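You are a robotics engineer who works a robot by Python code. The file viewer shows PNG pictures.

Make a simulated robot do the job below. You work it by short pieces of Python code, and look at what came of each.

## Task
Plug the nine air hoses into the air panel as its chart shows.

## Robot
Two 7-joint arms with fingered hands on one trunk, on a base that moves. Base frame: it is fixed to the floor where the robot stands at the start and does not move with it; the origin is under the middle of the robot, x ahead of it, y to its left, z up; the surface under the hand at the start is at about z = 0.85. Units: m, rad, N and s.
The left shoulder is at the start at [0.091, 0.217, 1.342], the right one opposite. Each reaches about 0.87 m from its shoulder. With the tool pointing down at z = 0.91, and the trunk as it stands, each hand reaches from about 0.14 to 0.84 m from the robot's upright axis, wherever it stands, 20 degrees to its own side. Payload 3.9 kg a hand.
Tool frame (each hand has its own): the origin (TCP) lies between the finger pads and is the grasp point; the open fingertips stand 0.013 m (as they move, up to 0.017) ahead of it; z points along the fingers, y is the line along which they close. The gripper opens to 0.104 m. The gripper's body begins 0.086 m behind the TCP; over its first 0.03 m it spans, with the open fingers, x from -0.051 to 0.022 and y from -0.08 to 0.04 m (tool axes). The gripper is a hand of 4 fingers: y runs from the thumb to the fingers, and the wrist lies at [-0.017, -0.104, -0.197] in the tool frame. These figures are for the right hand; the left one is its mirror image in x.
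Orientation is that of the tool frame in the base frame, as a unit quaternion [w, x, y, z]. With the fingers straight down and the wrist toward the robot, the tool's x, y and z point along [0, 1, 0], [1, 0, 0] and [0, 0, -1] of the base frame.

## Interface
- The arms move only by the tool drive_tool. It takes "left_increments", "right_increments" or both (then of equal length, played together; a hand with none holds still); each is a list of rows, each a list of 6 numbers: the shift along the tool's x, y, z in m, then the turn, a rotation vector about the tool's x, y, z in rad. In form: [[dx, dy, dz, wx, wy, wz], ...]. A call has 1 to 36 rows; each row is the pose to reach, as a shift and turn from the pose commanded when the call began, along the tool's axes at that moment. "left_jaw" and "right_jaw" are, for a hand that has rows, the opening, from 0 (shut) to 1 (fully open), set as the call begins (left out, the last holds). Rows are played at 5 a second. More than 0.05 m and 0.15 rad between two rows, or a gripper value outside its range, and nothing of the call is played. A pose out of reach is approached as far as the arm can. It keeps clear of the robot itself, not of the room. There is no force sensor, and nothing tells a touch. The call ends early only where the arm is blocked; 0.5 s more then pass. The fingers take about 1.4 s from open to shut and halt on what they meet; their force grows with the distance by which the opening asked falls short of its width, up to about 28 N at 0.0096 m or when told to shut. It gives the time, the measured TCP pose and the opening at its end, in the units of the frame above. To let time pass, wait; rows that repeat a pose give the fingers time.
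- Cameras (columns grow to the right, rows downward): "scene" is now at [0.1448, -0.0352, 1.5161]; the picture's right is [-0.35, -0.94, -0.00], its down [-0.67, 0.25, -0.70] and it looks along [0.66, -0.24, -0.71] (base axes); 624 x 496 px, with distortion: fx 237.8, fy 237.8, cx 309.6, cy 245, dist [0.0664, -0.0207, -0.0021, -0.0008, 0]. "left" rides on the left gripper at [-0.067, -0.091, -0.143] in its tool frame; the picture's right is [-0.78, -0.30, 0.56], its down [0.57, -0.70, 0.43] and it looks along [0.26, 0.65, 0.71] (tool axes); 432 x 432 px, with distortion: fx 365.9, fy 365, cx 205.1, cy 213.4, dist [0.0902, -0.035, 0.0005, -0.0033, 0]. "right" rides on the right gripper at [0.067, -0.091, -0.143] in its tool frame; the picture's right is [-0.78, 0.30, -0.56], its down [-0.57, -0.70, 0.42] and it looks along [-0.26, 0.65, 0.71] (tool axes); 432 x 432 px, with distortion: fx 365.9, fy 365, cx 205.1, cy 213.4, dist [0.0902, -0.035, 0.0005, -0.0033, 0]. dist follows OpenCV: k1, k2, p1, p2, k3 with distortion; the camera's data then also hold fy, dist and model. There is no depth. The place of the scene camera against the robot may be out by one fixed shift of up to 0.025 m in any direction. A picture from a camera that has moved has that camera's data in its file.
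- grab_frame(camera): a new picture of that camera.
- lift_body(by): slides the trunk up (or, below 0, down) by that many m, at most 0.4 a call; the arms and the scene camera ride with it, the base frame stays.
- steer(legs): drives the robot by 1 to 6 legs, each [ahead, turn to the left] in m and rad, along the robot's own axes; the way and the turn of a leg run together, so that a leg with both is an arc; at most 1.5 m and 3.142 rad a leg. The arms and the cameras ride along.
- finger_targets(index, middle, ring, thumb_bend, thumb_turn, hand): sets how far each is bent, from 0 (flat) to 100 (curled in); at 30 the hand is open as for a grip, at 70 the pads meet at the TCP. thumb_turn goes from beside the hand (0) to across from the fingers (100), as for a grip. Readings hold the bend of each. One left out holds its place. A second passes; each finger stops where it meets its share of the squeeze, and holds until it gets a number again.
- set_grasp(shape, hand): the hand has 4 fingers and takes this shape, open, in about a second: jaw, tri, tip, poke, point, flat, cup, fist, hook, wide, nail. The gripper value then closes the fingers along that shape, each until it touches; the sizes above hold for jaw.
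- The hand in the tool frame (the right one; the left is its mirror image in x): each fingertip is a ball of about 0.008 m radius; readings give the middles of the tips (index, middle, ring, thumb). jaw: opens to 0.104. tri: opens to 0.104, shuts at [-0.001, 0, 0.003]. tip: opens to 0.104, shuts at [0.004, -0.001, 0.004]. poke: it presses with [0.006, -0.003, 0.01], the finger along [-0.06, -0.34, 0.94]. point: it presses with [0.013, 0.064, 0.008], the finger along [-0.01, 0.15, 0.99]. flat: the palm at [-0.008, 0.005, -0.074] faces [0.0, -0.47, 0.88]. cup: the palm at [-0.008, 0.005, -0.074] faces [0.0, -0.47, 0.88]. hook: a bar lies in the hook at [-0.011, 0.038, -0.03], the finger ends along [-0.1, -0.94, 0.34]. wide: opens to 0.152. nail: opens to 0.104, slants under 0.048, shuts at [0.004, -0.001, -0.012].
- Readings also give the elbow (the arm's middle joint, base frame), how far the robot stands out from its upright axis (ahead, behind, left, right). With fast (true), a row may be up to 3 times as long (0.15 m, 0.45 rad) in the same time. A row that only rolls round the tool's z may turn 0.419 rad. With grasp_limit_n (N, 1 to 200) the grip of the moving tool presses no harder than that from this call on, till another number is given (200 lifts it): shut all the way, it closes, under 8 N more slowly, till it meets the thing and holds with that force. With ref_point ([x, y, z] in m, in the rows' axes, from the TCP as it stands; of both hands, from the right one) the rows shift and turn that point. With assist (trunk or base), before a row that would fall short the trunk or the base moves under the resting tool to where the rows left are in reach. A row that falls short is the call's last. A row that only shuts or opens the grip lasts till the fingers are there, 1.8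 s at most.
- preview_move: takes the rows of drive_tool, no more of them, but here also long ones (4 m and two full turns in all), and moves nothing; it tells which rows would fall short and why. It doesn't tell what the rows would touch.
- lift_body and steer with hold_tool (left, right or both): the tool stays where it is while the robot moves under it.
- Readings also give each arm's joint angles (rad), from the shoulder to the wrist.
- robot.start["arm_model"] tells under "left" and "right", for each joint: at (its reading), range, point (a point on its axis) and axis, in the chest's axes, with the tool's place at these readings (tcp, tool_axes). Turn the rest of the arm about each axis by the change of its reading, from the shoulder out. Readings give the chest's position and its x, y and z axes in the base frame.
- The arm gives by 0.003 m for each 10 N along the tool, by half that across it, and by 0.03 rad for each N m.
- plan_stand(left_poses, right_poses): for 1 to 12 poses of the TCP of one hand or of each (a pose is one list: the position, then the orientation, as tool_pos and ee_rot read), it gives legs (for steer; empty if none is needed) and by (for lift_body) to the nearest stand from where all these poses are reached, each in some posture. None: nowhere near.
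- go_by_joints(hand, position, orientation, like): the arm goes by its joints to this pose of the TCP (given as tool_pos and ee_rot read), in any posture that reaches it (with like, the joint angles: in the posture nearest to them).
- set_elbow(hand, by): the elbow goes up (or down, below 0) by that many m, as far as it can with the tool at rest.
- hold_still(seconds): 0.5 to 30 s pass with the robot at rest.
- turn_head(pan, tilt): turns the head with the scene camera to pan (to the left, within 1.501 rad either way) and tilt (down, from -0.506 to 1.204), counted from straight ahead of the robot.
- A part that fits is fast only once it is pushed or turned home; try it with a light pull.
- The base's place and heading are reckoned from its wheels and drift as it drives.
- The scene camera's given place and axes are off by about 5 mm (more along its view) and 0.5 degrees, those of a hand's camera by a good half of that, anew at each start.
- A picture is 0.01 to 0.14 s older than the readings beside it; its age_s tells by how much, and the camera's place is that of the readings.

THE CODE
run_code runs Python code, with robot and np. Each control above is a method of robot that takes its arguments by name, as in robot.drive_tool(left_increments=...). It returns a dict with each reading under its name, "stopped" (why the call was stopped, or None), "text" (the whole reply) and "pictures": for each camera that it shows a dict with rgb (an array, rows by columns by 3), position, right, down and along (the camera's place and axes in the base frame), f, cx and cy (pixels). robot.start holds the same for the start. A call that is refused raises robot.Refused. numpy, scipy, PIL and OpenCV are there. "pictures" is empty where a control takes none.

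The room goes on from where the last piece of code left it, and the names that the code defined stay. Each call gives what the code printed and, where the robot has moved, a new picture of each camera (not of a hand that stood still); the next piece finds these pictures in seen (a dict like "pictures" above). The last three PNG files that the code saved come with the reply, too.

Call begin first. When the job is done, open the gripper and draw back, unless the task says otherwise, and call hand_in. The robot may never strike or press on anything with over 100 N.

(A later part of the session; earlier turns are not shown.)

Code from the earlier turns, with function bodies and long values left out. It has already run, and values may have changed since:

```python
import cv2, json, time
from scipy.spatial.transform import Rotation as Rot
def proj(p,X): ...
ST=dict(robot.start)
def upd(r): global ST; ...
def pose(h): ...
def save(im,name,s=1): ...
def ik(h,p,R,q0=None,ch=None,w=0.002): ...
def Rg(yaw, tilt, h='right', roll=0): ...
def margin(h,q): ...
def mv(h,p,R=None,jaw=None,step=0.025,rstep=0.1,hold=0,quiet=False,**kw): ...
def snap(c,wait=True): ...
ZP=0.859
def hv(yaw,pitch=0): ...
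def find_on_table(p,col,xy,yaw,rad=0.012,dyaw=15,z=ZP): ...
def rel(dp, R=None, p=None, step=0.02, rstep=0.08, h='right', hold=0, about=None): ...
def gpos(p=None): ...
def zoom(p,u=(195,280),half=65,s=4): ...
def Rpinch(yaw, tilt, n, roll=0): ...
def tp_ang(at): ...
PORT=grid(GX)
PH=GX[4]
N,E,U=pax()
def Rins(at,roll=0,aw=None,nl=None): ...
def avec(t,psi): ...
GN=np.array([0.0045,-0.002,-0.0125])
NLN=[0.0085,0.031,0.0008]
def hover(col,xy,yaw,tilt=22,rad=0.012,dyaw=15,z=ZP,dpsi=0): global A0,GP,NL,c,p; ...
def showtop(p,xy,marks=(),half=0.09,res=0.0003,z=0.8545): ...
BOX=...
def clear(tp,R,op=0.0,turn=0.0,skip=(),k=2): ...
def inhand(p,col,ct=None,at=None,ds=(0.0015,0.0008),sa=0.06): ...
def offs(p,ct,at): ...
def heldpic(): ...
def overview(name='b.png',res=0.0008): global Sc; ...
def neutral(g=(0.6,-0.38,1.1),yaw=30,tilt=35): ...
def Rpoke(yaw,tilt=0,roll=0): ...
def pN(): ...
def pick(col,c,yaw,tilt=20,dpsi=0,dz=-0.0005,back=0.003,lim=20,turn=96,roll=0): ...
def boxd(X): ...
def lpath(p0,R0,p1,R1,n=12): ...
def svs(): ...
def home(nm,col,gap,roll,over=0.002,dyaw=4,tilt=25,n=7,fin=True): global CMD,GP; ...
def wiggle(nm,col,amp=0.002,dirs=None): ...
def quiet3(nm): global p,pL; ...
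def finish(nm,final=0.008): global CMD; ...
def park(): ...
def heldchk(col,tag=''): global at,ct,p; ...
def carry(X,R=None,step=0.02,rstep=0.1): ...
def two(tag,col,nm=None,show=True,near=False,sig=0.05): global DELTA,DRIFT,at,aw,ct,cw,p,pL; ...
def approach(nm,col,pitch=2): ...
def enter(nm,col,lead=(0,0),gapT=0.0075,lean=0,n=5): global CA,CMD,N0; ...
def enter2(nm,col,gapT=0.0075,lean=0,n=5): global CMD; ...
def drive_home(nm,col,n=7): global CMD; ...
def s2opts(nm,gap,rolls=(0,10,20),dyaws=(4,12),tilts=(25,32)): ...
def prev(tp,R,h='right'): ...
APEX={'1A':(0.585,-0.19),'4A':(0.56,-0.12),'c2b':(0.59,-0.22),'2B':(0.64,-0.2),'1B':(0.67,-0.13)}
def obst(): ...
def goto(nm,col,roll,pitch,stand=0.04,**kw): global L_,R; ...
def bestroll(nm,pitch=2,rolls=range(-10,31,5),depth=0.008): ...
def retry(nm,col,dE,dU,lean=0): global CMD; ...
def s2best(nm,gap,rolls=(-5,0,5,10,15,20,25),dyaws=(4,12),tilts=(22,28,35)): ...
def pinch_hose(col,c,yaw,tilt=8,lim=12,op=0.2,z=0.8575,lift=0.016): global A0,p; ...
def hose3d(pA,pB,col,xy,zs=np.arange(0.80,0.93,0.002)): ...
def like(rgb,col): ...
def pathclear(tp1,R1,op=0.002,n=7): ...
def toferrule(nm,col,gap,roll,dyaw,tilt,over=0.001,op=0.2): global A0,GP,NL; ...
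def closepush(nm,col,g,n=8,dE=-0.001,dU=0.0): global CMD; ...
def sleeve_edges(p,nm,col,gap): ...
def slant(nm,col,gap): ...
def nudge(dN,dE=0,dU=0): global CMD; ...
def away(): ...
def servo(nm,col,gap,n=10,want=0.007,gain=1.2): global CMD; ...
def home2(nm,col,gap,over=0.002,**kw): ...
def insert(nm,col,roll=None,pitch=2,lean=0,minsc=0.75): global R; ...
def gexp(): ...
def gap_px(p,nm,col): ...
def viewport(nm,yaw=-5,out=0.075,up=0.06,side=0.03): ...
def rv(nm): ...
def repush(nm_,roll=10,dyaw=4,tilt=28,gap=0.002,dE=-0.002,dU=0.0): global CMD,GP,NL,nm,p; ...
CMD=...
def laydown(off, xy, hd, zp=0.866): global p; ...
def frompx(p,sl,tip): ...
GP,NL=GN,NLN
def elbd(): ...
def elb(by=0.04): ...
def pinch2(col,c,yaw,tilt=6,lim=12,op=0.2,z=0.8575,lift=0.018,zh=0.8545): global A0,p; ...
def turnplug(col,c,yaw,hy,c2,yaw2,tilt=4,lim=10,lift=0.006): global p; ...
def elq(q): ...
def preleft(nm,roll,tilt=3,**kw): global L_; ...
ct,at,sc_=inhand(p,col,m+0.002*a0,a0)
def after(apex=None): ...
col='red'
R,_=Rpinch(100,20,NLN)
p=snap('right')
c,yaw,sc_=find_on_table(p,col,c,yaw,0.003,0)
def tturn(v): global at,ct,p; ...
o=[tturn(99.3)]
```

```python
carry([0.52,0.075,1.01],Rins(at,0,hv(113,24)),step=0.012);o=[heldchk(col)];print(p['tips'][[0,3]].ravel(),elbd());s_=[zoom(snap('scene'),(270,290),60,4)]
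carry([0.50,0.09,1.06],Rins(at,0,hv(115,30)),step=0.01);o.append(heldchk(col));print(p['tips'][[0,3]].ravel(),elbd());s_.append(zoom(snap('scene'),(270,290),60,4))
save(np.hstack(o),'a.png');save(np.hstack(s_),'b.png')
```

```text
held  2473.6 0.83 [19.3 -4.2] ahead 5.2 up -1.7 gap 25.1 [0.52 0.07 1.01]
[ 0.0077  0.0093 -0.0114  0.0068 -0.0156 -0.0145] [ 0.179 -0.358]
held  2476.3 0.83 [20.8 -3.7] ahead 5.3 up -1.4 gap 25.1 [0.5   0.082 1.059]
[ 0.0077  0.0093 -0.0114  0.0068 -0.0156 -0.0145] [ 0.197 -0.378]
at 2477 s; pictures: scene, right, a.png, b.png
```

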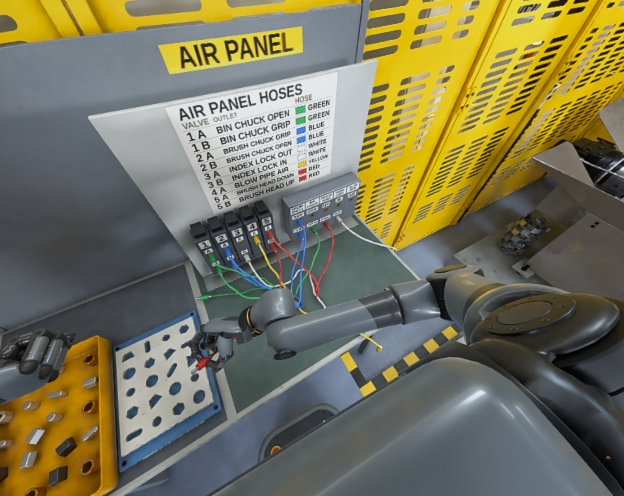

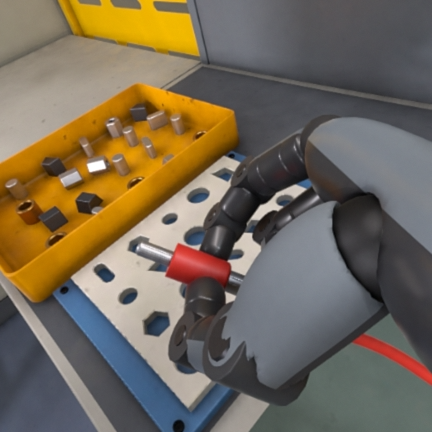

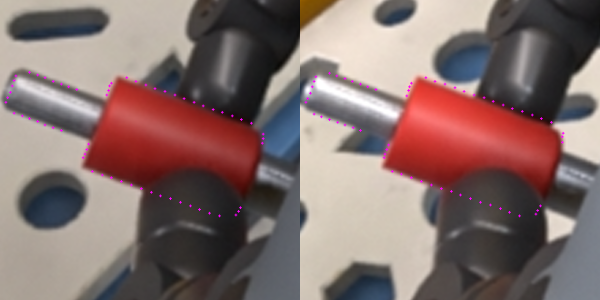

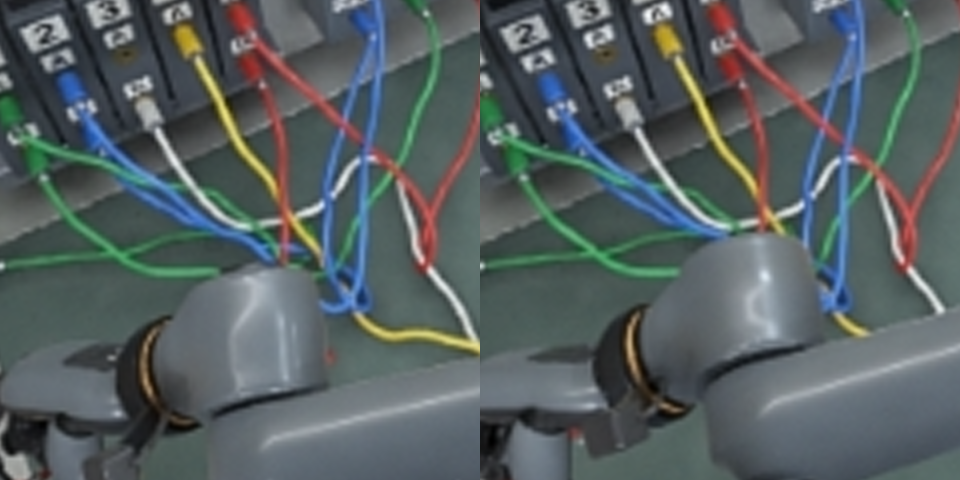

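```python
nm='c3t';vs=[];ims=[]
carry([0.53,-0.07,1.05],Rins(at,3,hv(72,12)),step=0.022,rstep=0.12);o=[heldchk(col)];print(p['tips'][[0,3]].ravel(),elbd());i0=p['rgb']
carry([0.56,-0.27,1.05],Rins(at,6,hv(25,8)),step=0.022,rstep=0.12);o.append(heldchk(col));print(p['tips'][[0,3]].ravel(),elbd())
save(np.hstack(o),'a.png');save(np.hstack([i0,cv2.resize(zoom(snap('scene'),(280,290),60,4),(432,432))]),'b.png')
```

```text
held  2479.5 0.84 [19.5 -3.4] ahead 5.4 up -1.4 gap 25.1 [ 0.524 -0.071  1.051]
[ 0.0077  0.0093 -0.0114  0.0068 -0.0156 -0.0145] [ 0.043 -0.382]
held  2482.6 0.83 [21.2 -1.1] ahead 5.9 up -1.4 gap 24.3 [ 0.555 -0.269  1.049]
[ 0.0077  0.0093 -0.0114  0.0065 -0.0149 -0.0134] [ 0.022 -0.35 ]
at 2486 s; pictures: scene, right, a.png, b.png
```

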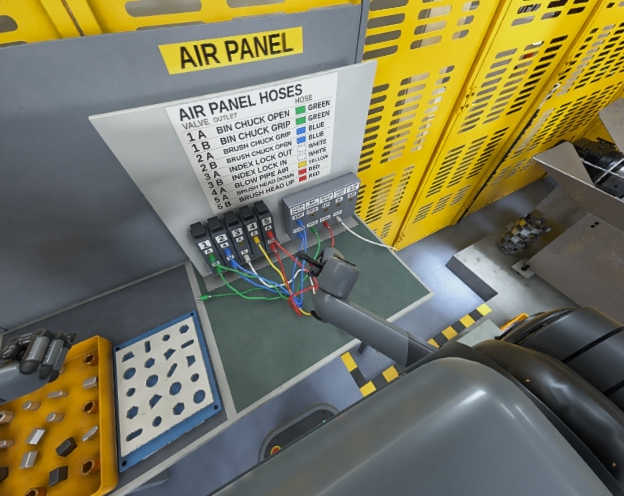

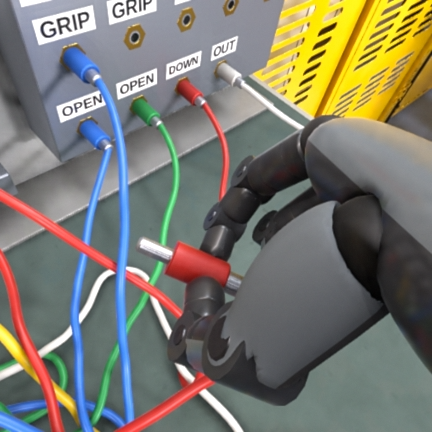

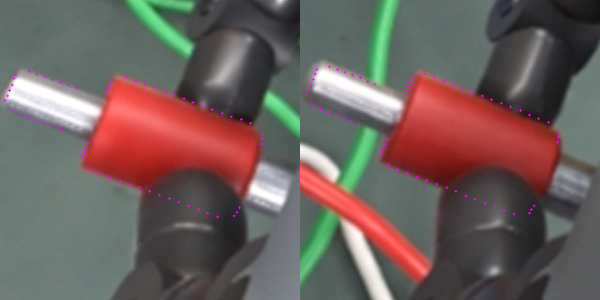

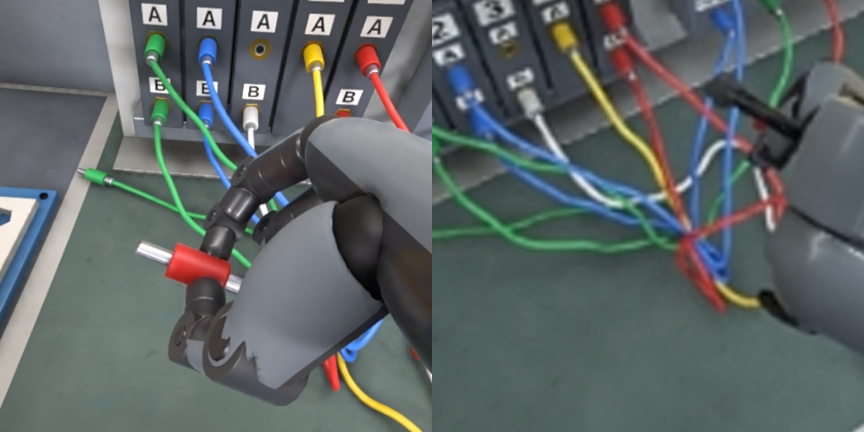

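```python
carry(PORT[nm]-N*0.10+U*0.012+E*0.02,Rins(at,10,hv(np.degrees(PH),4)),step=0.018,rstep=0.12);o=[heldchk(col)];print(p['tips'][[0,3]].ravel(),elbd())
upd(robot.lift_body(by=-0.1,hold_tool='right'));print(ST['chest position'],elbd())
o.append(heldchk(col));save(np.hstack(o),'a.png');print(p['tips'][[0,3]].ravel());print(bestroll(nm,2,(5,10,15,20)))
APEX['5B']=(0.57,-0.21)
```

```text
held  2492.2 0.84 [18.4  2.9] ahead 6.0 up -1.9 gap 25.3 [ 0.636 -0.474  1.035]
[ 0.0077  0.0093 -0.0114  0.0074 -0.0159 -0.0139] [ 0.14  -0.349]
[0.1367, 0.0415, 1.3484] [ 0.156 -0.361]
held  2494.8 0.83 [19.1  3.2] ahead 6.2 up -2.0 gap 25.3 [ 0.636 -0.474  1.035]
[ 0.0077  0.0093 -0.0114  0.0074 -0.0159 -0.0139]
[((16.9, 'index', 'outlets'), 5), ((16.9, 'index', 'outlets'), 10), ((16.8, 'index', 'outlets'), 15), ((16.8, 'index', 'outlets'), 20)]
10
at 2495 s; pictures: scene, right, left, a.png
```

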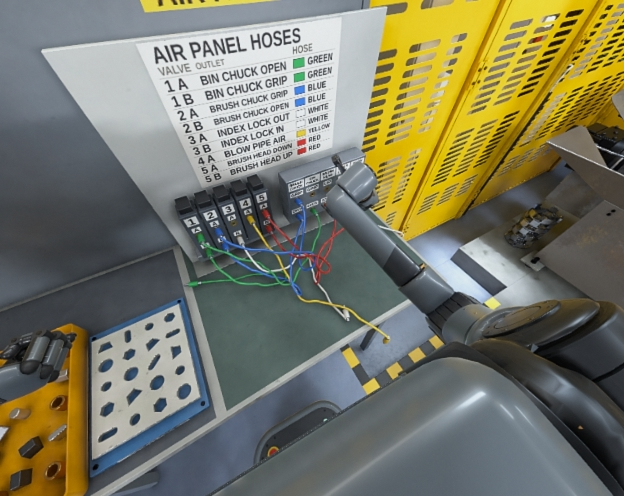

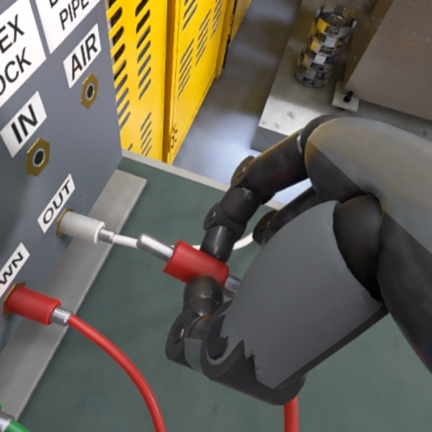

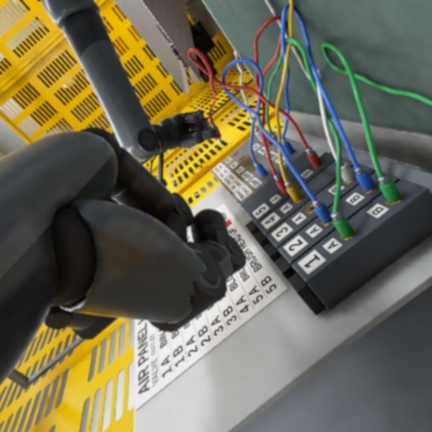

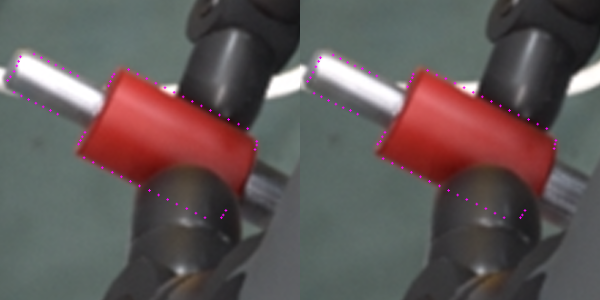

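```python
roll=10;APEX['2A']=(0.58,-0.27)
sc_=goto(nm,col,roll,2,stand=0.035,els=(10,17,24),azs=(13,18));print(sc_)
if sc_: save(ims[-1],'a.png')
```

```text
clear at 8mm [(16.9, 'index', 'outlets'), (17.1, 'ixDIP', 'outlets'), (18.2, 'thumb', 'outlets')] margin 0.50
(0.3, 13, 10, 125) [0.024 0.05  0.027] 0.58 [ 1.15  0.17 -1.41  0.94  0.22  0.31 -0.58]
(0.3, 13, 10, 175) [0.045 0.051 0.034] 0.55 [ 0.91  0.15 -1.26  1.06 -0.15  0.24 -1.38]
left direct [0.024 0.05  0.035]
mv err [-0.0028  0.0023  0.0039] 0.008 ["left joints allow a turn about the tool's z of: [1.222, -1.92]", 'trunk travel left (down, up): [-0.8, 0.14]']
standoff 2500.4 2 0 tip [-35.4  -1.9   7. ] dir [ 3.9 11.8] sc 1.32 [10.2 -2.1] ahead 5.2 up -2.1 gap 25.3 drift [-2.5  5.5]
[0.323, 0.497, -0.206, 1.595, 0.0, -1.546, 1.834]
1.3226344585418701
at 2500 s; pictures: scene, right, left, a.png
```

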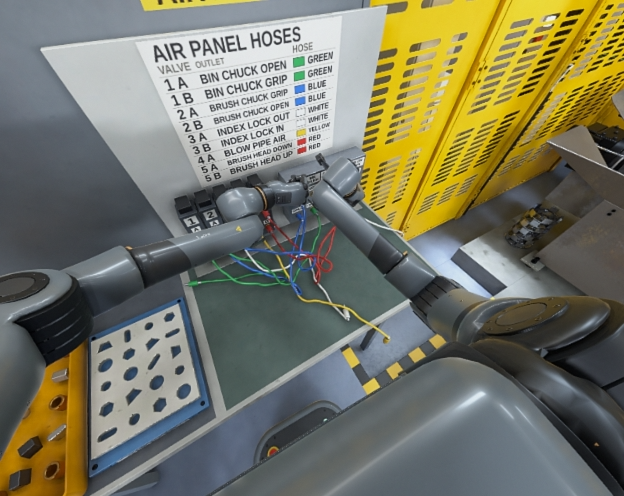

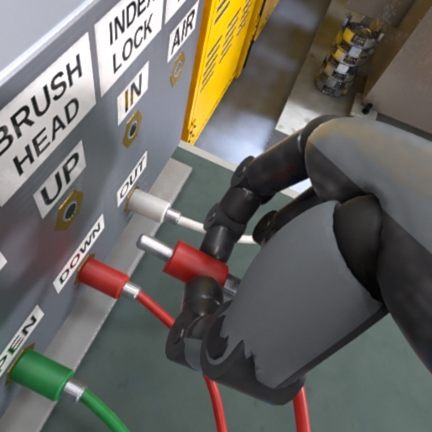

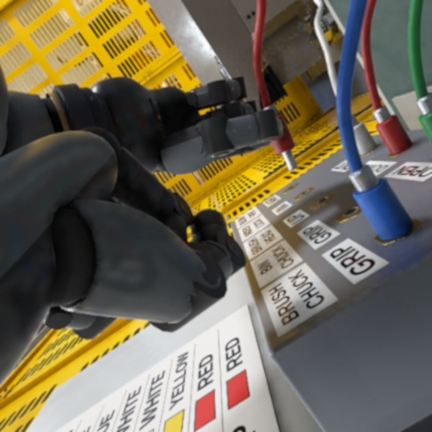

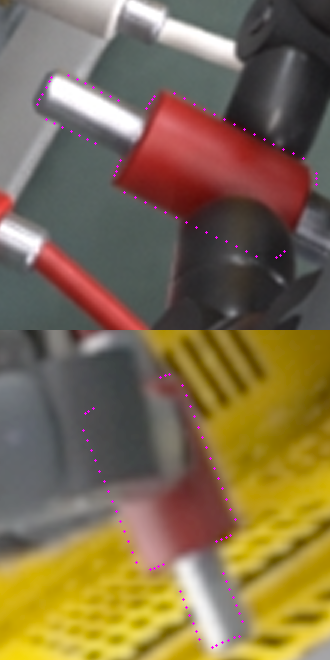

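```python
g=insert(nm,col,roll,pitch=1);print(g,ST['right_joint angles']);save(np.vstack(vs[-4:]),'a.png')
```

```text
pitch 1 [(14.6, 'thIP', 'outlets'), (15.7, 'thumb', 'outlets')]
near 2503.0 0.1 None tip [-12.9   0.9  -0.4] dir [-0.8  0.8] sc 1.24 [10.1 -1.1] ahead 5.3 up -2.6 gap 25.3 drift [ 0.6 -0.6]
mouth 2504.9 None None tip [-4.3 -0.5 -0.6] dir [-0.7  1.3] sc 1.32 [ 9.6 -1.3] ahead 5.0 up -2.6 gap 25.3 drift [-0.2  0.3]
clear in [(15.4, 'thIP', 'outlets'), (16.5, 'thumb', 'outlets')]
  in: gap 12.8 depth 2.6 over 0.4 lat [-0.7 -0.4] [(19.9, 'thIP', 'outlets')]
  in: gap 12.2 depth 3.9 over 3.1 lat [-0.8  0.4] [(18.6, 'thIP', 'outlets')]
  in: gap 10.4 depth 8.4 over 0.5 lat [-0.3 -0.2] [(14.1, 'thIP', 'outlets')]
  in: gap 13.6 depth 8.9 over 3.9 lat [0.3 0.5] [(13.5, 'thIP', 'outlets')]
  in: gap 15.2 depth 10.4 over 3.5 lat [0.2 0.5] [(12.0, 'thIP', 'outlets')]
15.2 [1.274, 1.052, -1.686, 1.398, 1.122, -1.236, 2.417]
at 2514 s; pictures: scene, right, a.png
```

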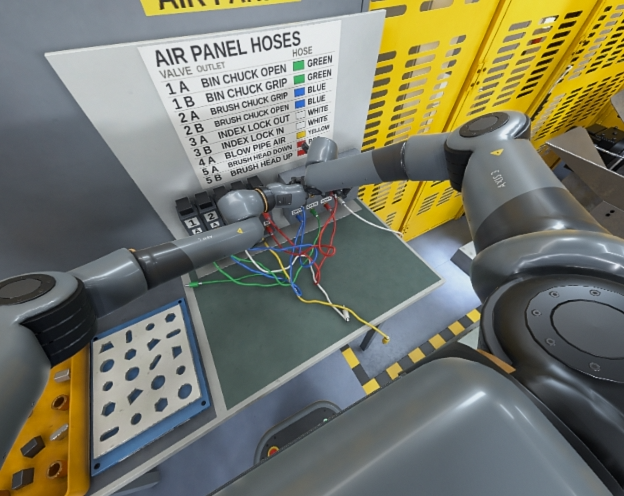

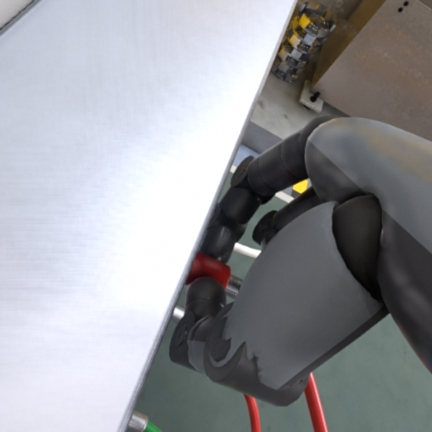

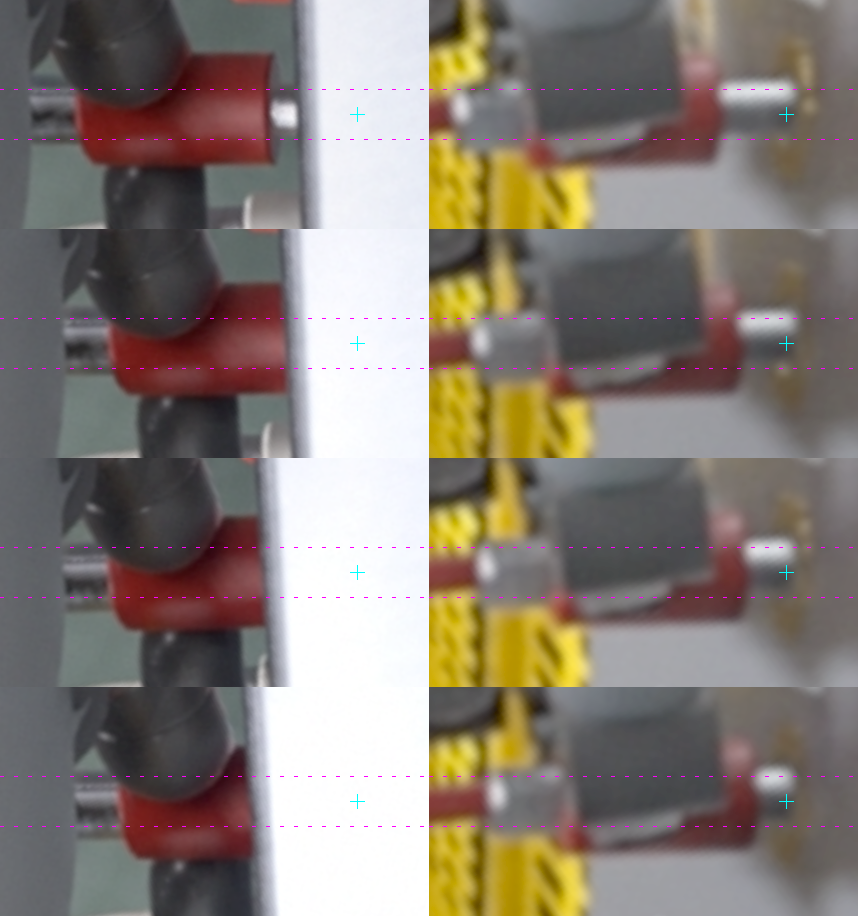

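```python
print(ST['right_elbow'],elbd())
ok=home2(nm,col,0.0057,over=max(CMD-pN(),0),rolls=(10,15,20),tilts=(25,28,35));print(ok,ST['right_joint angles']);save(np.vstack(vs[-4:]),'a.png')
```

```text
[0.3579, -0.4192, 1.3488] [ 0.31  -0.408]
s2 10 4 25 (17.9, 'thIP', 'outlets') m 0.45 left 0.021
path (14.6, 'index', 'outlets')
open: gap 4.8 [1.4 1.5] pinch [-39.1  -1.2   1.2] [(25.4, 'thIP', 'outlets'), (29.3, 'thumb', 'outlets')]
  gap 5.4 over 0.0 lean [-2.3  2.1] pinch [-36.9   1.4  -2. ]
  gap 6.0 over 4.5 lean [-2.7  1.1] pinch [-37.3   0.5  -0.8]
  gap 5.4 over 3.7 lean [-0.7 -0.8] pinch [-37.   -1.   -0.8]
  gap 4.6 over 6.8 lean [-0.7  0.7] pinch [-36.1  -1.1  -0.1]
  gap 4.4 over 7.7 lean [-0.7  0.7] pinch [-35.8  -1.4   1.5]
   wiggle
  gap 3.8 over 7.5 lean [-0.2 -1.1] pinch [-35.3  -1.2   0.6]
   wiggle
  gap 3.4 over 7.7 lean [-0.2 -1.1] pinch [-35.   -1.6   0.1]
   wiggle
  gap 4.0 over 8.4 lean [-1.   1.3] pinch [-35.4  -2.5  -0.4]
  gap 3.8 over 4.9 lean [1.  0.4] pinch [-35.9  -3.1   0.2]
  gap 3.8 over 7.8 lean [-0.8  0.8] pinch [-35.7  -2.7   0.5]
   wiggle
  gap 0.0 over 6.8 lean [-1.6 -0.6] pinch [-34.5  -0.7   1.5]
False [1.194, 1.119, -1.614, 1.515, 1.049, -1.192, 2.815]
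at 2534 s; pictures: scene, right, a.png
```

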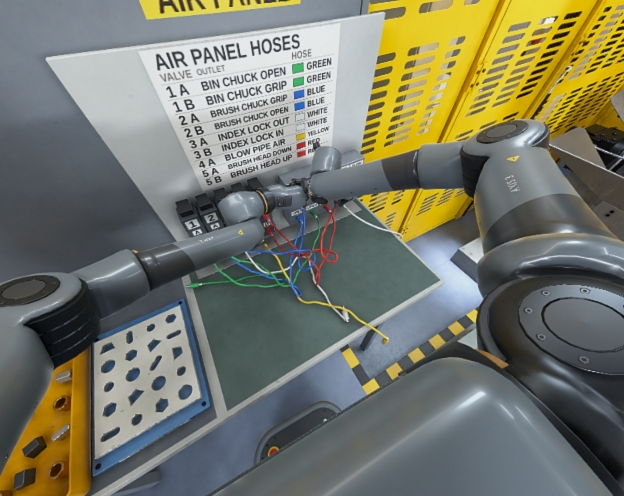

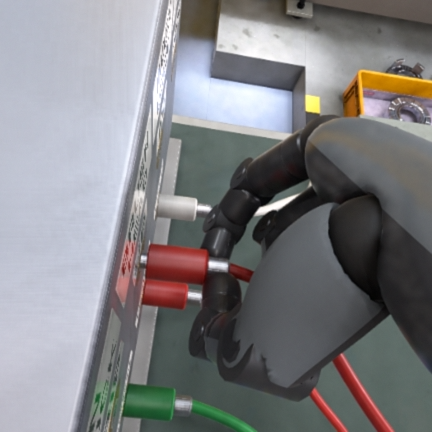

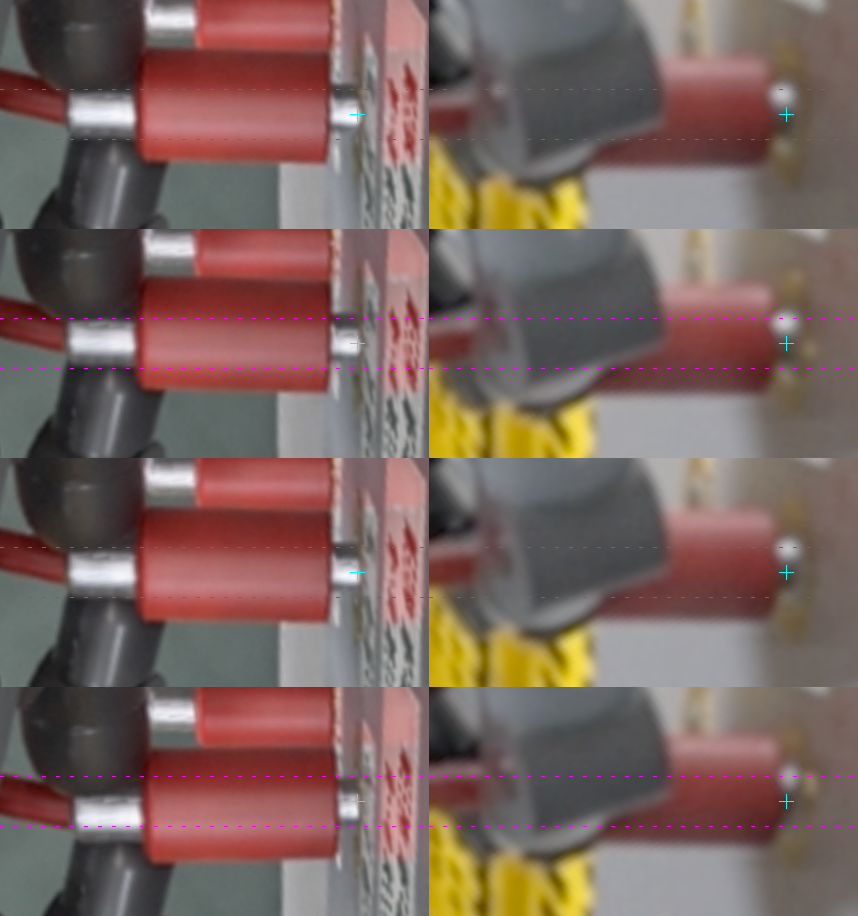

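```python
print(ST['robot x, y, heading'],ST['chest position'],ST['chest axes'],ST['head pan, tilt'])
nudge(0.002,-0.001,0);nudge(0.002,0,0);save(np.vstack(vs[-3:]),'a.png');print(ST['right_joint angles'],ST['robot x, y, heading'])
```

```text
[0.1379, 0.0439, -0.206] [0.1353, 0.0413, 1.3575] [[0.979, -0.204, 0.0011], [0.204, 0.979, 0.0012], [-0.0014, -0.001, 1.0]] [-0.449, 0.901]
gap -3.8 over 7.9 lean [-1.6 -0.6] pinch [-33.6  -1.1   0.1] [ 0.0079 -0.0101]
gap -3.8 over 7.9 lean [-0.9 -0.7] pinch [-31.6  -1.3   0.5] [ 0.0079 -0.0101]
[1.194, 1.107, -1.613, 1.499, 1.052, -1.192, 2.808] [0.1379, 0.0439, -0.206]
at 2536 s; pictures: scene, a.png
```

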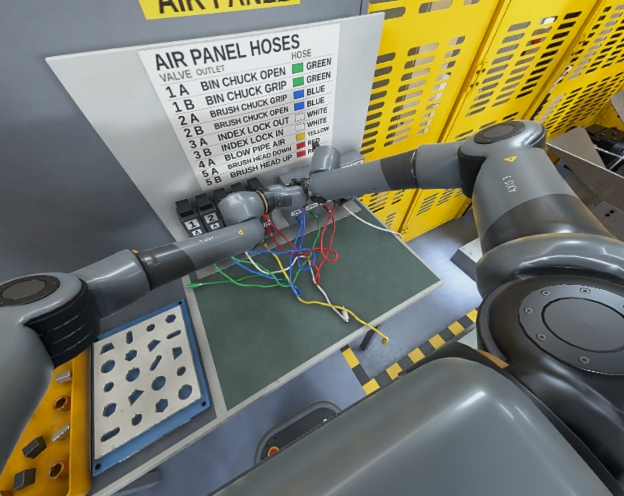

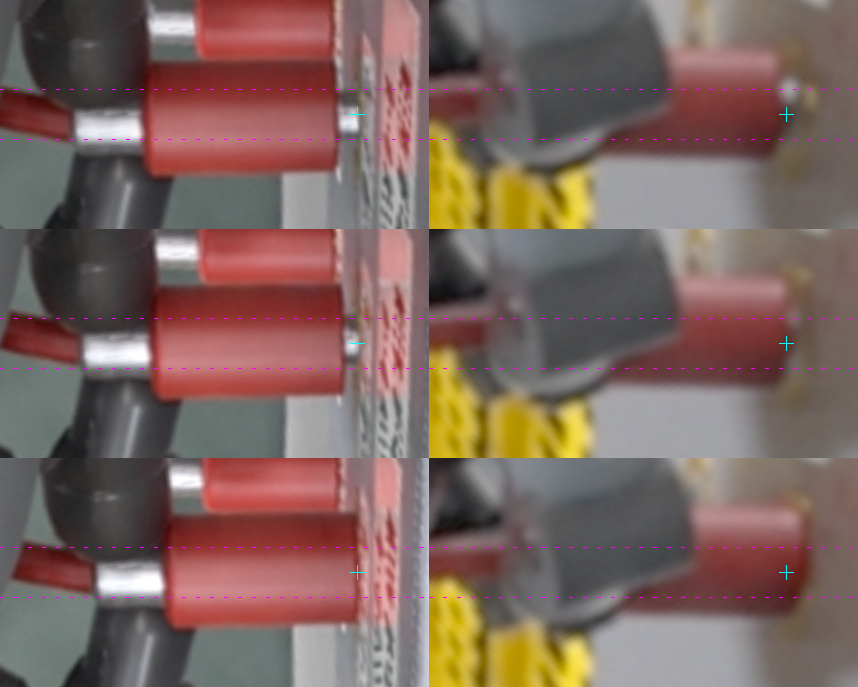

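```python
nudge(0.0015,-0.001,0);finish(nm);save(np.vstack(vs[-4:]),'a.png')
```

```text
gap -3.8 over 8.6 lean [-0.8 -1.3] pinch [-30.7  -1.7  -0.2] [ 0.0079 -0.0101]
final pinch [-30.4  -1.4  -0.7] [ 0.0075  0.0079 -0.0107 -0.0001 -0.0101 -0.0142] cam [-0.0068  0.3869  1.1787]
pull pinch [-32.5  -2.1  -0.3] [ 0.0075  0.0079 -0.0107  0.0009 -0.0098 -0.0159] cam [-0.0093  0.3863  1.1791]
free pinch [-76.4  -3.6  66.1] [ 0.0098  0.02   -0.0124  0.     -0.0222 -0.0123] cam [-0.0558  0.386   1.2453]
at 2546 s; pictures: scene, right, a.png
```

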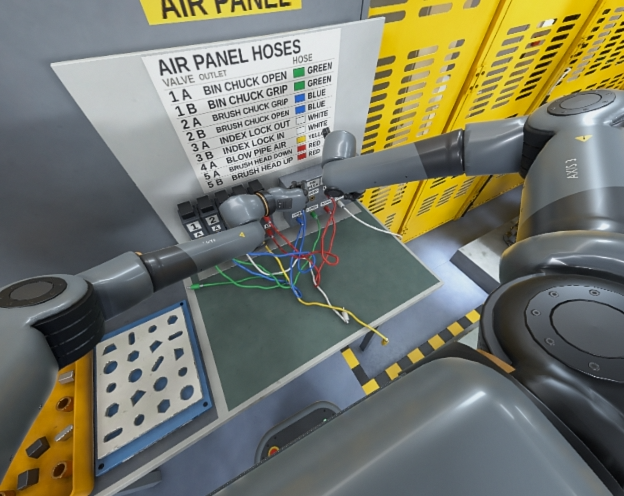

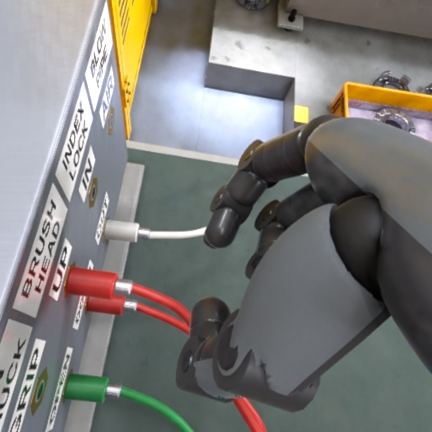

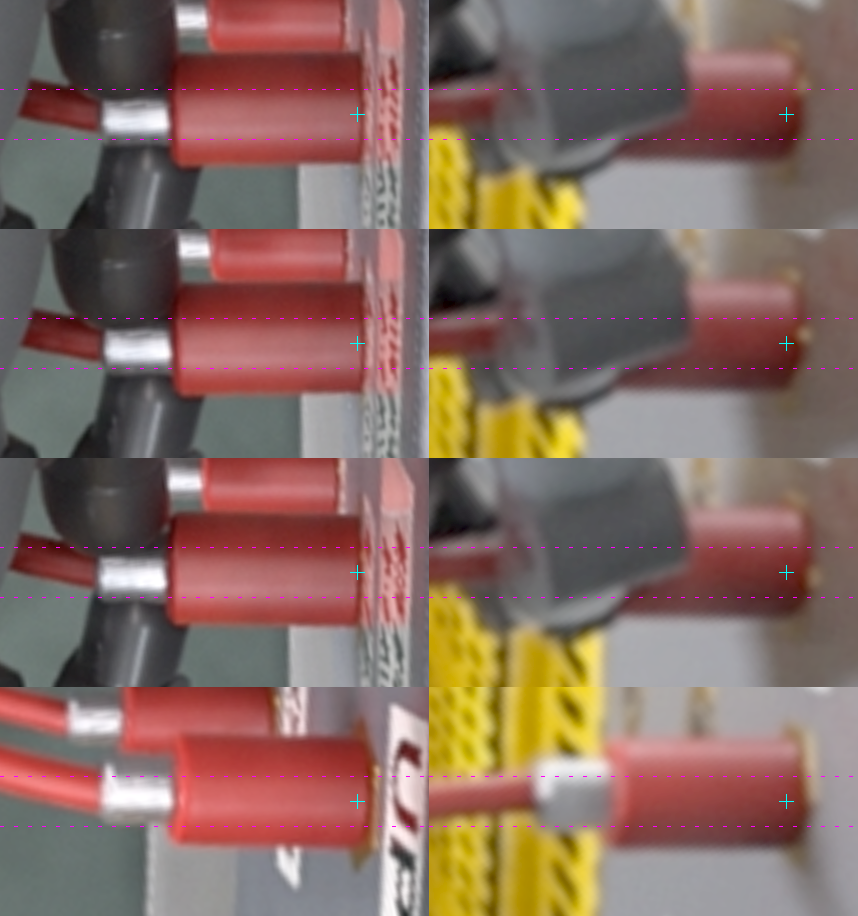

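```python
def after(apex=None):
    rel(-N*0.04-E*0.04+U*0.05,h='left',step=0.03);park();rel(-N*0.05+U*0.01)
    if apex: APEX[nm]=apex
    g=gpos();rel(np.array([0.6,min(g[1],-0.38),1.11])-g,Rg(25,35),about=GP,step=0.03,rstep=0.12);elb();neutral();overview()
after((0.55,-0.3));print(ST['chest position'])
```

```text
left direct [0.093 0.119 0.088]
[-0.23, 1.62, -0.586, 2.307, 0.597, 0.457, -1.312]
elbow [ 0.126 -0.502] [1.045, 1.819, -1.71, 2.162, 0.162, -0.656, 2.714]
ik [-0.13  0.49 -0.07  2.21  0.11 -1.23  1.37] 0.0
[-0.136, 0.529, -0.084, 2.21, 0.119, -1.208, 1.408] [0.1172, -0.3305, 1.113]
[0.1366, 0.0419, 1.3639]
at 2559 s; pictures: scene, right, left, b.png
```

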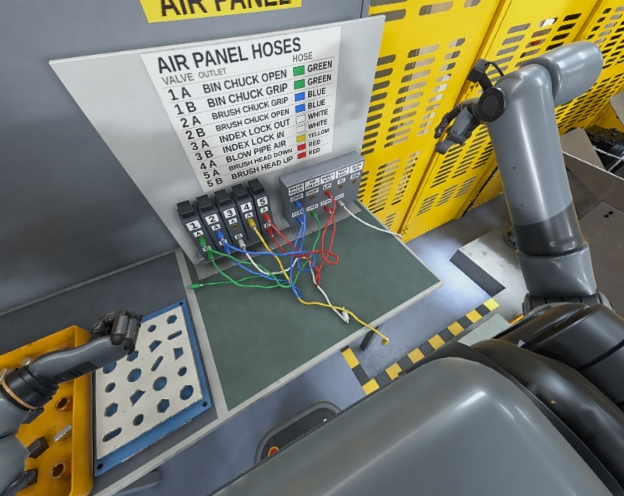

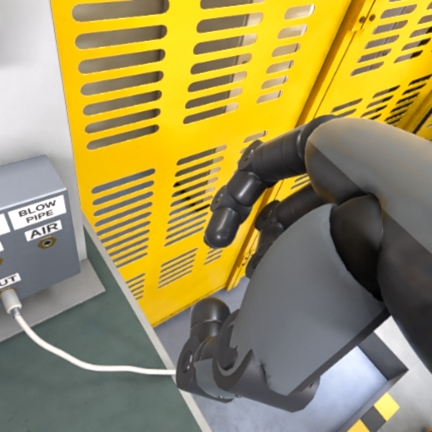

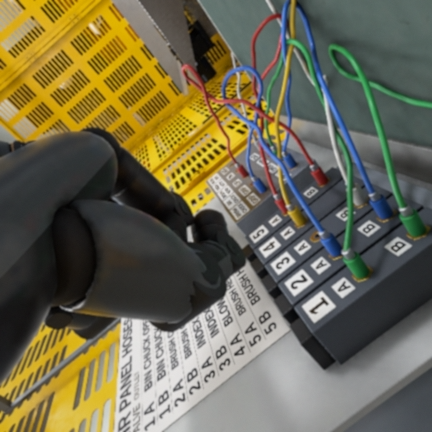

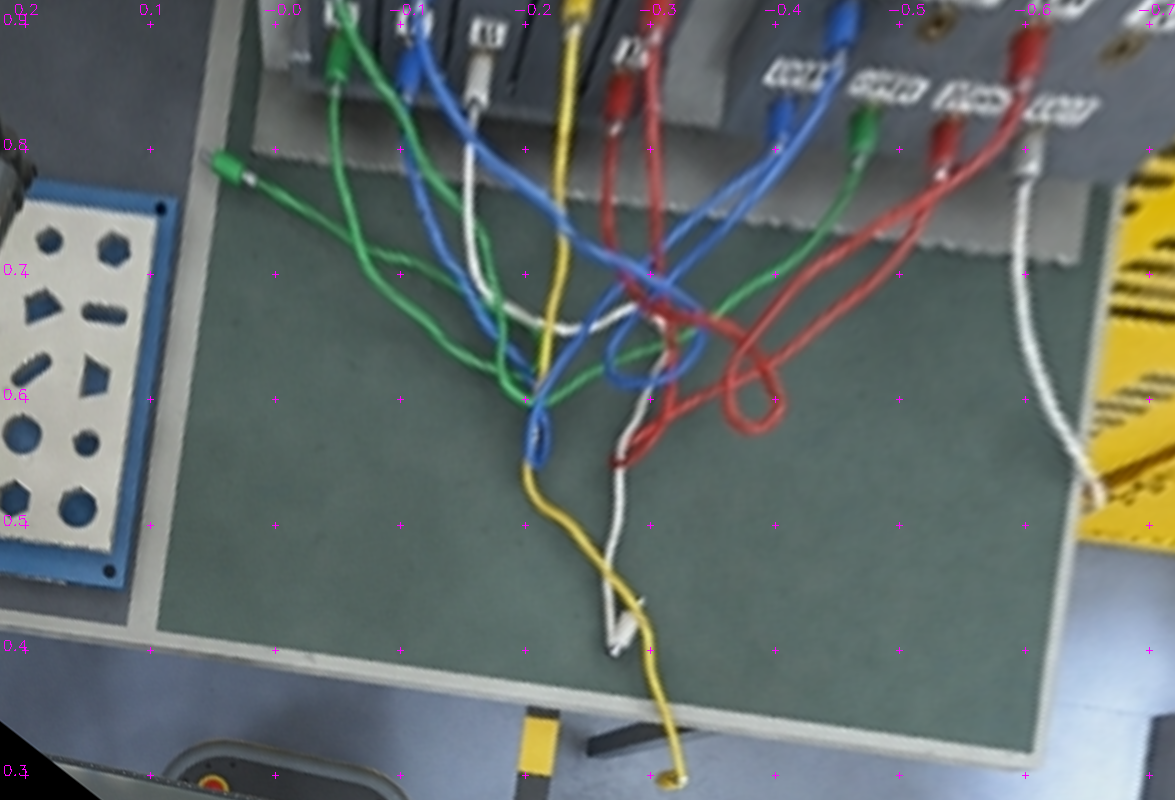

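```python
c=np.array([0.787,0.038,ZP]);q=np.array(ST['right_joint angles']);print(ST['trunk travel left (down, up)'])
for dpsi in(-25,-12,0,12):
  for tilt in(14,20):
    R,_=Rpinch(62+dpsi,tilt,NLN);tp=c-R@GN;q_,e=ik('right',tp,R,q0=q);print(dpsi,tilt,clear(tp,R,0.003,k=3),round(margin('right',q_),2),round(e,4),q_.round(2),elq(q_))
```

```text
[-0.816, 0.124]
-25 14 [(1.3, 'ixMCP', 'rail'), (8.1, 'ixPIP', 'rail'), (13.5, 'ixMCP', 'valves')] 0.01 0.0324 [ 1.22 -0.39 -2.44  0.37  1.48 -0.98  2.51] [ 0.278 -0.058  1.228]
-25 20 [(6.1, 'ixMCP', 'rail'), (9.9, 'ixPIP', 'rail'), (14.3, 'ixMCP', 'valves')] 0.01 0.021 [ 1.2  -0.39 -2.5   0.37  1.46 -0.9   2.62] [ 0.276 -0.061  1.223]
-12 14 [(-5.1, 'ixMCP', 'rail'), (8.1, 'ixPIP', 'rail'), (11.4, 'ixMCP', 'valves')] 0.02 0.0165 [ 1.21 -0.38 -2.54  0.36  1.51 -0.84  2.36] [ 0.279 -0.063  1.225]
-12 20 [(-2.9, 'ixMCP', 'rail'), (8.6, 'ixMCP', 'valves'), (9.9, 'ixPIP', 'rail')] 0.02 0.0057 [ 1.18 -0.37 -2.54  0.36  1.43 -0.76  2.47] [ 0.279 -0.068  1.219]
0 14 [(-5.1, 'ixMCP', 'rail'), (9.1, 'ixPIP', 'rail'), (13.2, 'ixMCP', 'valves')] 0.05 0.0043 [ 1.19 -0.35 -2.5   0.36  1.41 -0.72  2.21] [ 0.283 -0.072  1.221]
0 20 [(-9.9, 'ixMCP', 'rail'), (7.5, 'ixMCP', 'valves'), (10.2, 'ixPIP', 'rail')] 0.2 0.0001 [ 1.02 -0.2  -1.77  0.45  0.6  -0.76  2.23] [ 0.288 -0.103  1.201]
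12 14 [(0.1, 'ixMCP', 'rail'), (5.4, 'rMCP', 'rail'), (9.5, 'rMCP', 'valves')] 0.21 0.0001 [ 1.05 -0.19 -1.8   0.45  0.67 -0.71  1.97] [ 0.293 -0.105  1.205]
12 20 [(-6.9, 'ixMCP', 'rail'), (5.4, 'palm', '1B'), (6.3, 'rMCP', 'rail')] 0.3 0.0 [ 0.95 -0.1  -1.54  0.56  0.39 -0.68  1.99] [ 0.293 -0.132  1.19 ]
at 2559 s; pictures: none, as the robot has not moved
```

```python
MW=np.diag([1.,-1,1]);MT=np.diag([-1.,1,1])
def RpokeL(yaw,tilt=0,roll=0): return MW@Rpoke(yaw,tilt,roll)@MT
PKL=np.array([-0.0066,-0.0002,0.0029])
PS={'tip':([0.0066,-0.0002,0.0029],.008),'DIP':([0.008,0.008,-0.018],.009),'PIP':([0.009,0.026,-0.042],.011),'MCP':([0.011,0.028,-0.08],.014),'midPIP':([-0.011,0.03,-0.036],.011),'rPIP':([-0.036,0.028,-0.04],.012),'rMCP':([-0.037,0.025,-0.085],.014),
 'thIP':([0.002,-0.035,-0.025],.012),'thMCP':([0.002,-0.043,-0.058],.013),'thB':([0.002,-0.042,-0.088],.021),'palm':([-0.013,-0.02,-0.10],.038),'flange':([-0.017,-0.058,-0.138],.038),'wrist':([-0.017,-0.09,-0.18],.045),'cam':([0.072,-0.103,-0.156],.016)}
def clearL(tp,R,k=3):
    out=[];rig,soft=obst()
    for n,(c_,r_) in PS.items():
        X=tp+R@(MT@np.array(c_));d=X-PORT['1B'];q=np.array([d@N,d@E,X[2]])
        for b,(lo,hi) in BOX.items(): out.append((np.linalg.norm(q-np.clip(q,lo,hi))-r_,n,b))
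        out.append((np.linalg.norm(rig-X,axis=1).min()-r_-0.008,n,'plug'))
        if n not in('tip','DIP') : out.append((X[2]-r_-(0.88 if q[1]<-0.10 and X[0]<0.78 else 0.857),n,'low'))
    out.sort();return [(round(float(a)*1e3,1),b,c) for a,b,c in out[:k]]
q=np.array(ST['left_joint angles'])
for yw,tl,rl in[(135,5,-8),(120,5,-8),(150,0,-8),(135,0,0)]:
  for X in[(0.803,0.036,0.8593),(0.72,0.02,0.8593),(0.58,0.01,0.8593)]:
    R=RpokeL(yw,tl,rl);tp=np.array(X)-R@PKL;q_,e=ik('left',tp,R,q0=q);print(yw,tl,rl,X[0],clearL(tp,R),round(margin('left',q_),2),round(e,4),q_.round(2))
```

```text
135 5 -8 0.803 [(-25.2, 'thIP', 'low'), (-1.1, 'thMCP', 'low'), (17.6, 'thB', 'low')] 0.8 0.0 [ 0.36  0.4  -0.41  1.17  1.45 -0.44 -0.9 ]
135 5 -8 0.72 [(-2.2, 'thIP', 'low'), (-1.1, 'thMCP', 'low'), (17.6, 'thB', 'low')] 1.03 0.0 [ 0.23  0.63 -0.85  1.45  0.56 -0.04  0.24]
135 5 -8 0.58 [(-2.2, 'thIP', 'low'), (21.9, 'thMCP', 'low'), (34.1, 'flange', 'low')] 0.85 0.0 [-0.19  0.56 -0.74  1.66 -0.44 -0.01  0.9 ]
120 5 -8 0.803 [(-25.2, 'thIP', 'low'), (-1.1, 'thMCP', 'low'), (17.6, 'thB', 'low')] 0.78 0.0 [ 0.28  0.38 -0.62  1.12 -0.1  -0.03  0.78]
120 5 -8 0.72 [(-2.2, 'thIP', 'low'), (19.2, 'palm', 'low'), (21.9, 'thMCP', 'low')] 0.76 0.0 [ 0.04  0.36 -0.59  1.35 -0.55 -0.09  1.08]
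120 5 -8 0.58 [(-2.2, 'thIP', 'low'), (21.9, 'thMCP', 'low'), (34.1, 'flange', 'low')] 0.67 0.0 [-0.38  0.27 -0.55  1.63 -1.02 -0.06  1.25]
150 0 -8 0.803 [(-1.6, 'thIP', 'low'), (-0.2, 'thMCP', 'low'), (18.7, 'thB', 'low')] 0.72 0.0 [ 0.46  0.31 -0.22  0.97  1.55 -0.76 -1.32]
150 0 -8 0.72 [(-1.6, 'thIP', 'low'), (-0.2, 'thMCP', 'low'), (18.7, 'thB', 'low')] 0.85 0.0 [ 0.19  0.45 -0.43  1.43  1.45 -0.57 -1.04]
150 0 -8 0.58 [(-1.6, 'thIP', 'low'), (22.8, 'thMCP', 'low'), (37.3, 'flange', 'low')] 0.86 0.0 [ 0.01  0.75 -0.94  1.65 -0.22  0.08  0.75]
135 0 0 0.803 [(-18.6, 'thIP', 'low'), (8.7, 'thMCP', 'low'), (21.0, 'PIP', 'rail')] 1.0 0.0 [ 0.49  0.59 -0.87  1.24  0.97 -0.23 -0.1 ]
135 0 0 0.72 [(4.4, 'thIP', 'low'), (29.2, 'thB', 'low'), (30.0, 'palm', 'low')] 1.03 0.0 [ 0.26  0.63 -0.87  1.49  0.31 -0.24  0.44]
135 0 0 0.58 [(4.4, 'thIP', 'low'), (31.7, 'thMCP', 'low'), (37.0, 'midPIP', 'low')] 0.77 0.0 [-0.02  0.72 -0.94  1.74 -0.5  -0.27  1.12]
at 2559 s; pictures: none, as the robot has not moved
```

```python
upd(robot.set_grasp(shape='poke',hand='left'));print(ST['left_fingertips'],ST['left_joint angles'])
RL=RpokeL(150,0,2);tp=np.array([0.76,0.05,0.96])-RL@PKL;print(clearL(tp,RL));q_,e=ik('left',tp,RL);print(q_.round(2),e)
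p0,R0=pose('left');print(lpath(p0,R0,tp,RL),np.degrees(np.linalg.norm(Rot.from_matrix(R0.T@RL).as_rotvec())))
mv('left',np.array([0.68,0.12,1.05])-RL@PKL,RL,step=0.04,rstep=0.13);mv('left',tp,RL,step=0.03);pL=snap('left');print(ST['left_joint angles'],ST['left_elbow'])
xy=(0.76,0.03);save(showtop(pL,xy,half=0.1,res=0.0003),'a.png')
```

```text
[[-0.0086, 0.0132, 0.0066], [0.0107, -0.0034, -0.0409], [0.0301, -0.0063, -0.0501], [-0.025, 0.0238, -0.012]] [-0.222, 1.607, -0.599, 2.3, 0.592, 0.454, -1.316]
[(57.9, 'midPIP', 'valves'), (61.9, 'PIP', 'plug'), (62.2, 'PIP', 'valves')]
[ 0.36  0.7  -0.54  1.63  1.23 -0.7  -0.48] 5.184762809718145e-07
[0.0652 0.0753 0.6414] 103.57530480185062
[0.452, 0.843, -0.723, 1.642, 1.318, -0.555, -0.401] [0.4276, 0.404, 1.1927]
at 2567 s; pictures: scene, left, a.png
```

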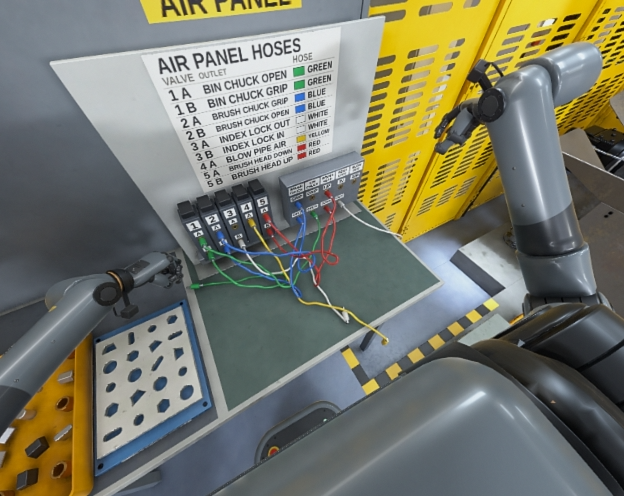

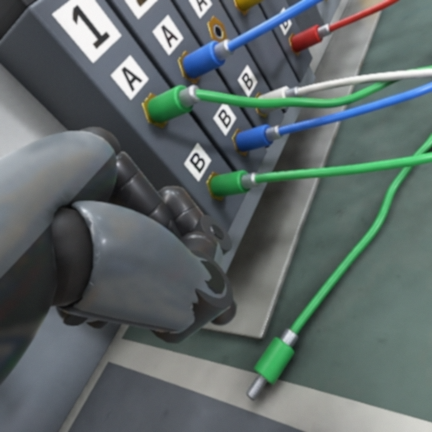

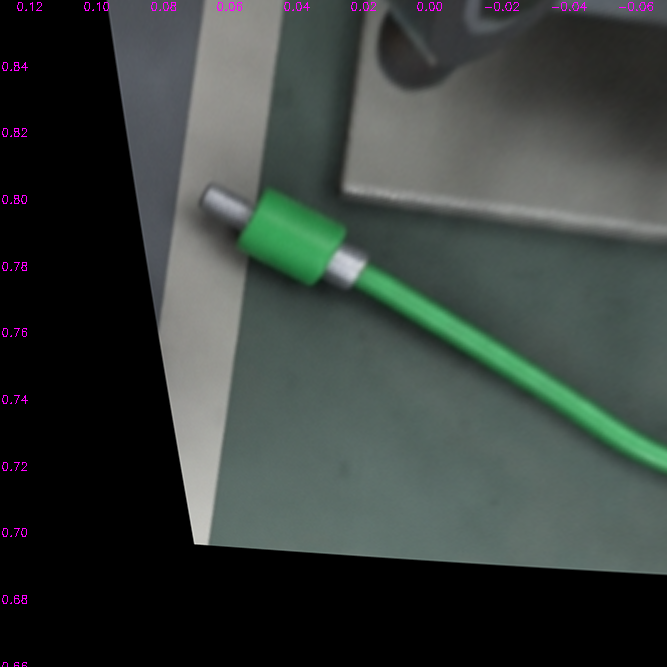

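```python
print(pL['tips'],ST['left_bend'],ST['left_shape'])
print([proj(pL,pL['tp']+pL['tR']@t).round() for t in pL['tips']])
```

```text
[[-0.0045 -0.0161 -0.0047]
 [ 0.0104 -0.0034 -0.045 ]
 [ 0.0297 -0.0071 -0.0535]
 [-0.0175  0.0174 -0.042 ]] [76.0, 93.0, 95.0, 100.0, 83.0] poke
[array([218., 309.]), array([127., 276.]), array([ 77., 304.]), array([171., 205.])]
at 2567 s; pictures: none, as the robot has not moved
```

```python
upd(robot.drive_tool(left_increments=[[0]*6]*3,left_jaw=0.26));pL=snap('left');print(pL['tips'],ST['left_bend'])
upd(robot.set_grasp(shape='poke',hand='left'));upd(robot.hold_still(seconds=1));pL=snap('left');print(pL['tips'],ST['left_bend'])
```

```text
[[-0.0045 -0.0161 -0.0047]
 [ 0.0104 -0.0034 -0.045 ]
 [ 0.0297 -0.0071 -0.0535]
 [-0.0175  0.0174 -0.042 ]] [76.0, 93.0, 95.0, 100.0, 83.0]
[[-0.0045 -0.0161 -0.0047]
 [ 0.0104 -0.0034 -0.045 ]
 [ 0.0297 -0.0071 -0.0535]
 [-0.0175  0.0174 -0.042 ]] [76.0, 93.0, 95.0, 100.0, 83.0]
at 2576 s; pictures: scene
```

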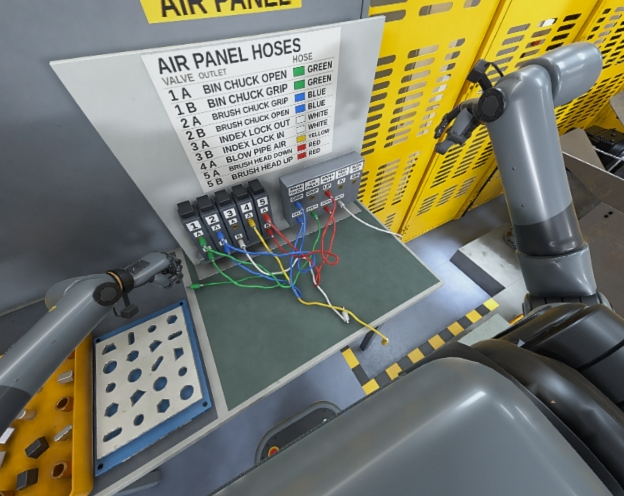

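```python
rel([-0.05,0.06,0.04],h='left',step=0.03)
upd(robot.set_grasp(shape='jaw',hand='left'));upd(robot.hold_still(seconds=1));print(ST['left_fingertips'])
upd(robot.set_grasp(shape='poke',hand='left'));upd(robot.hold_still(seconds=1));pL=snap('left');print(pL['tips'],ST['left_bend'])
```

```text
[[-0.0127, 0.0574, 0.0028], [0.0114, 0.0605, 0.0042], [0.0353, 0.0595, -0.0001], [-0.001, -0.061, 0.0007]]
[[-0.0058 -0.0127 -0.0034]
 [ 0.0107 -0.0032 -0.0455]
 [ 0.03   -0.0064 -0.0544]
 [-0.0177  0.0006 -0.0363]] [75.0, 93.0, 95.0, 100.0, 84.0]
at 2583 s; pictures: scene, left
```

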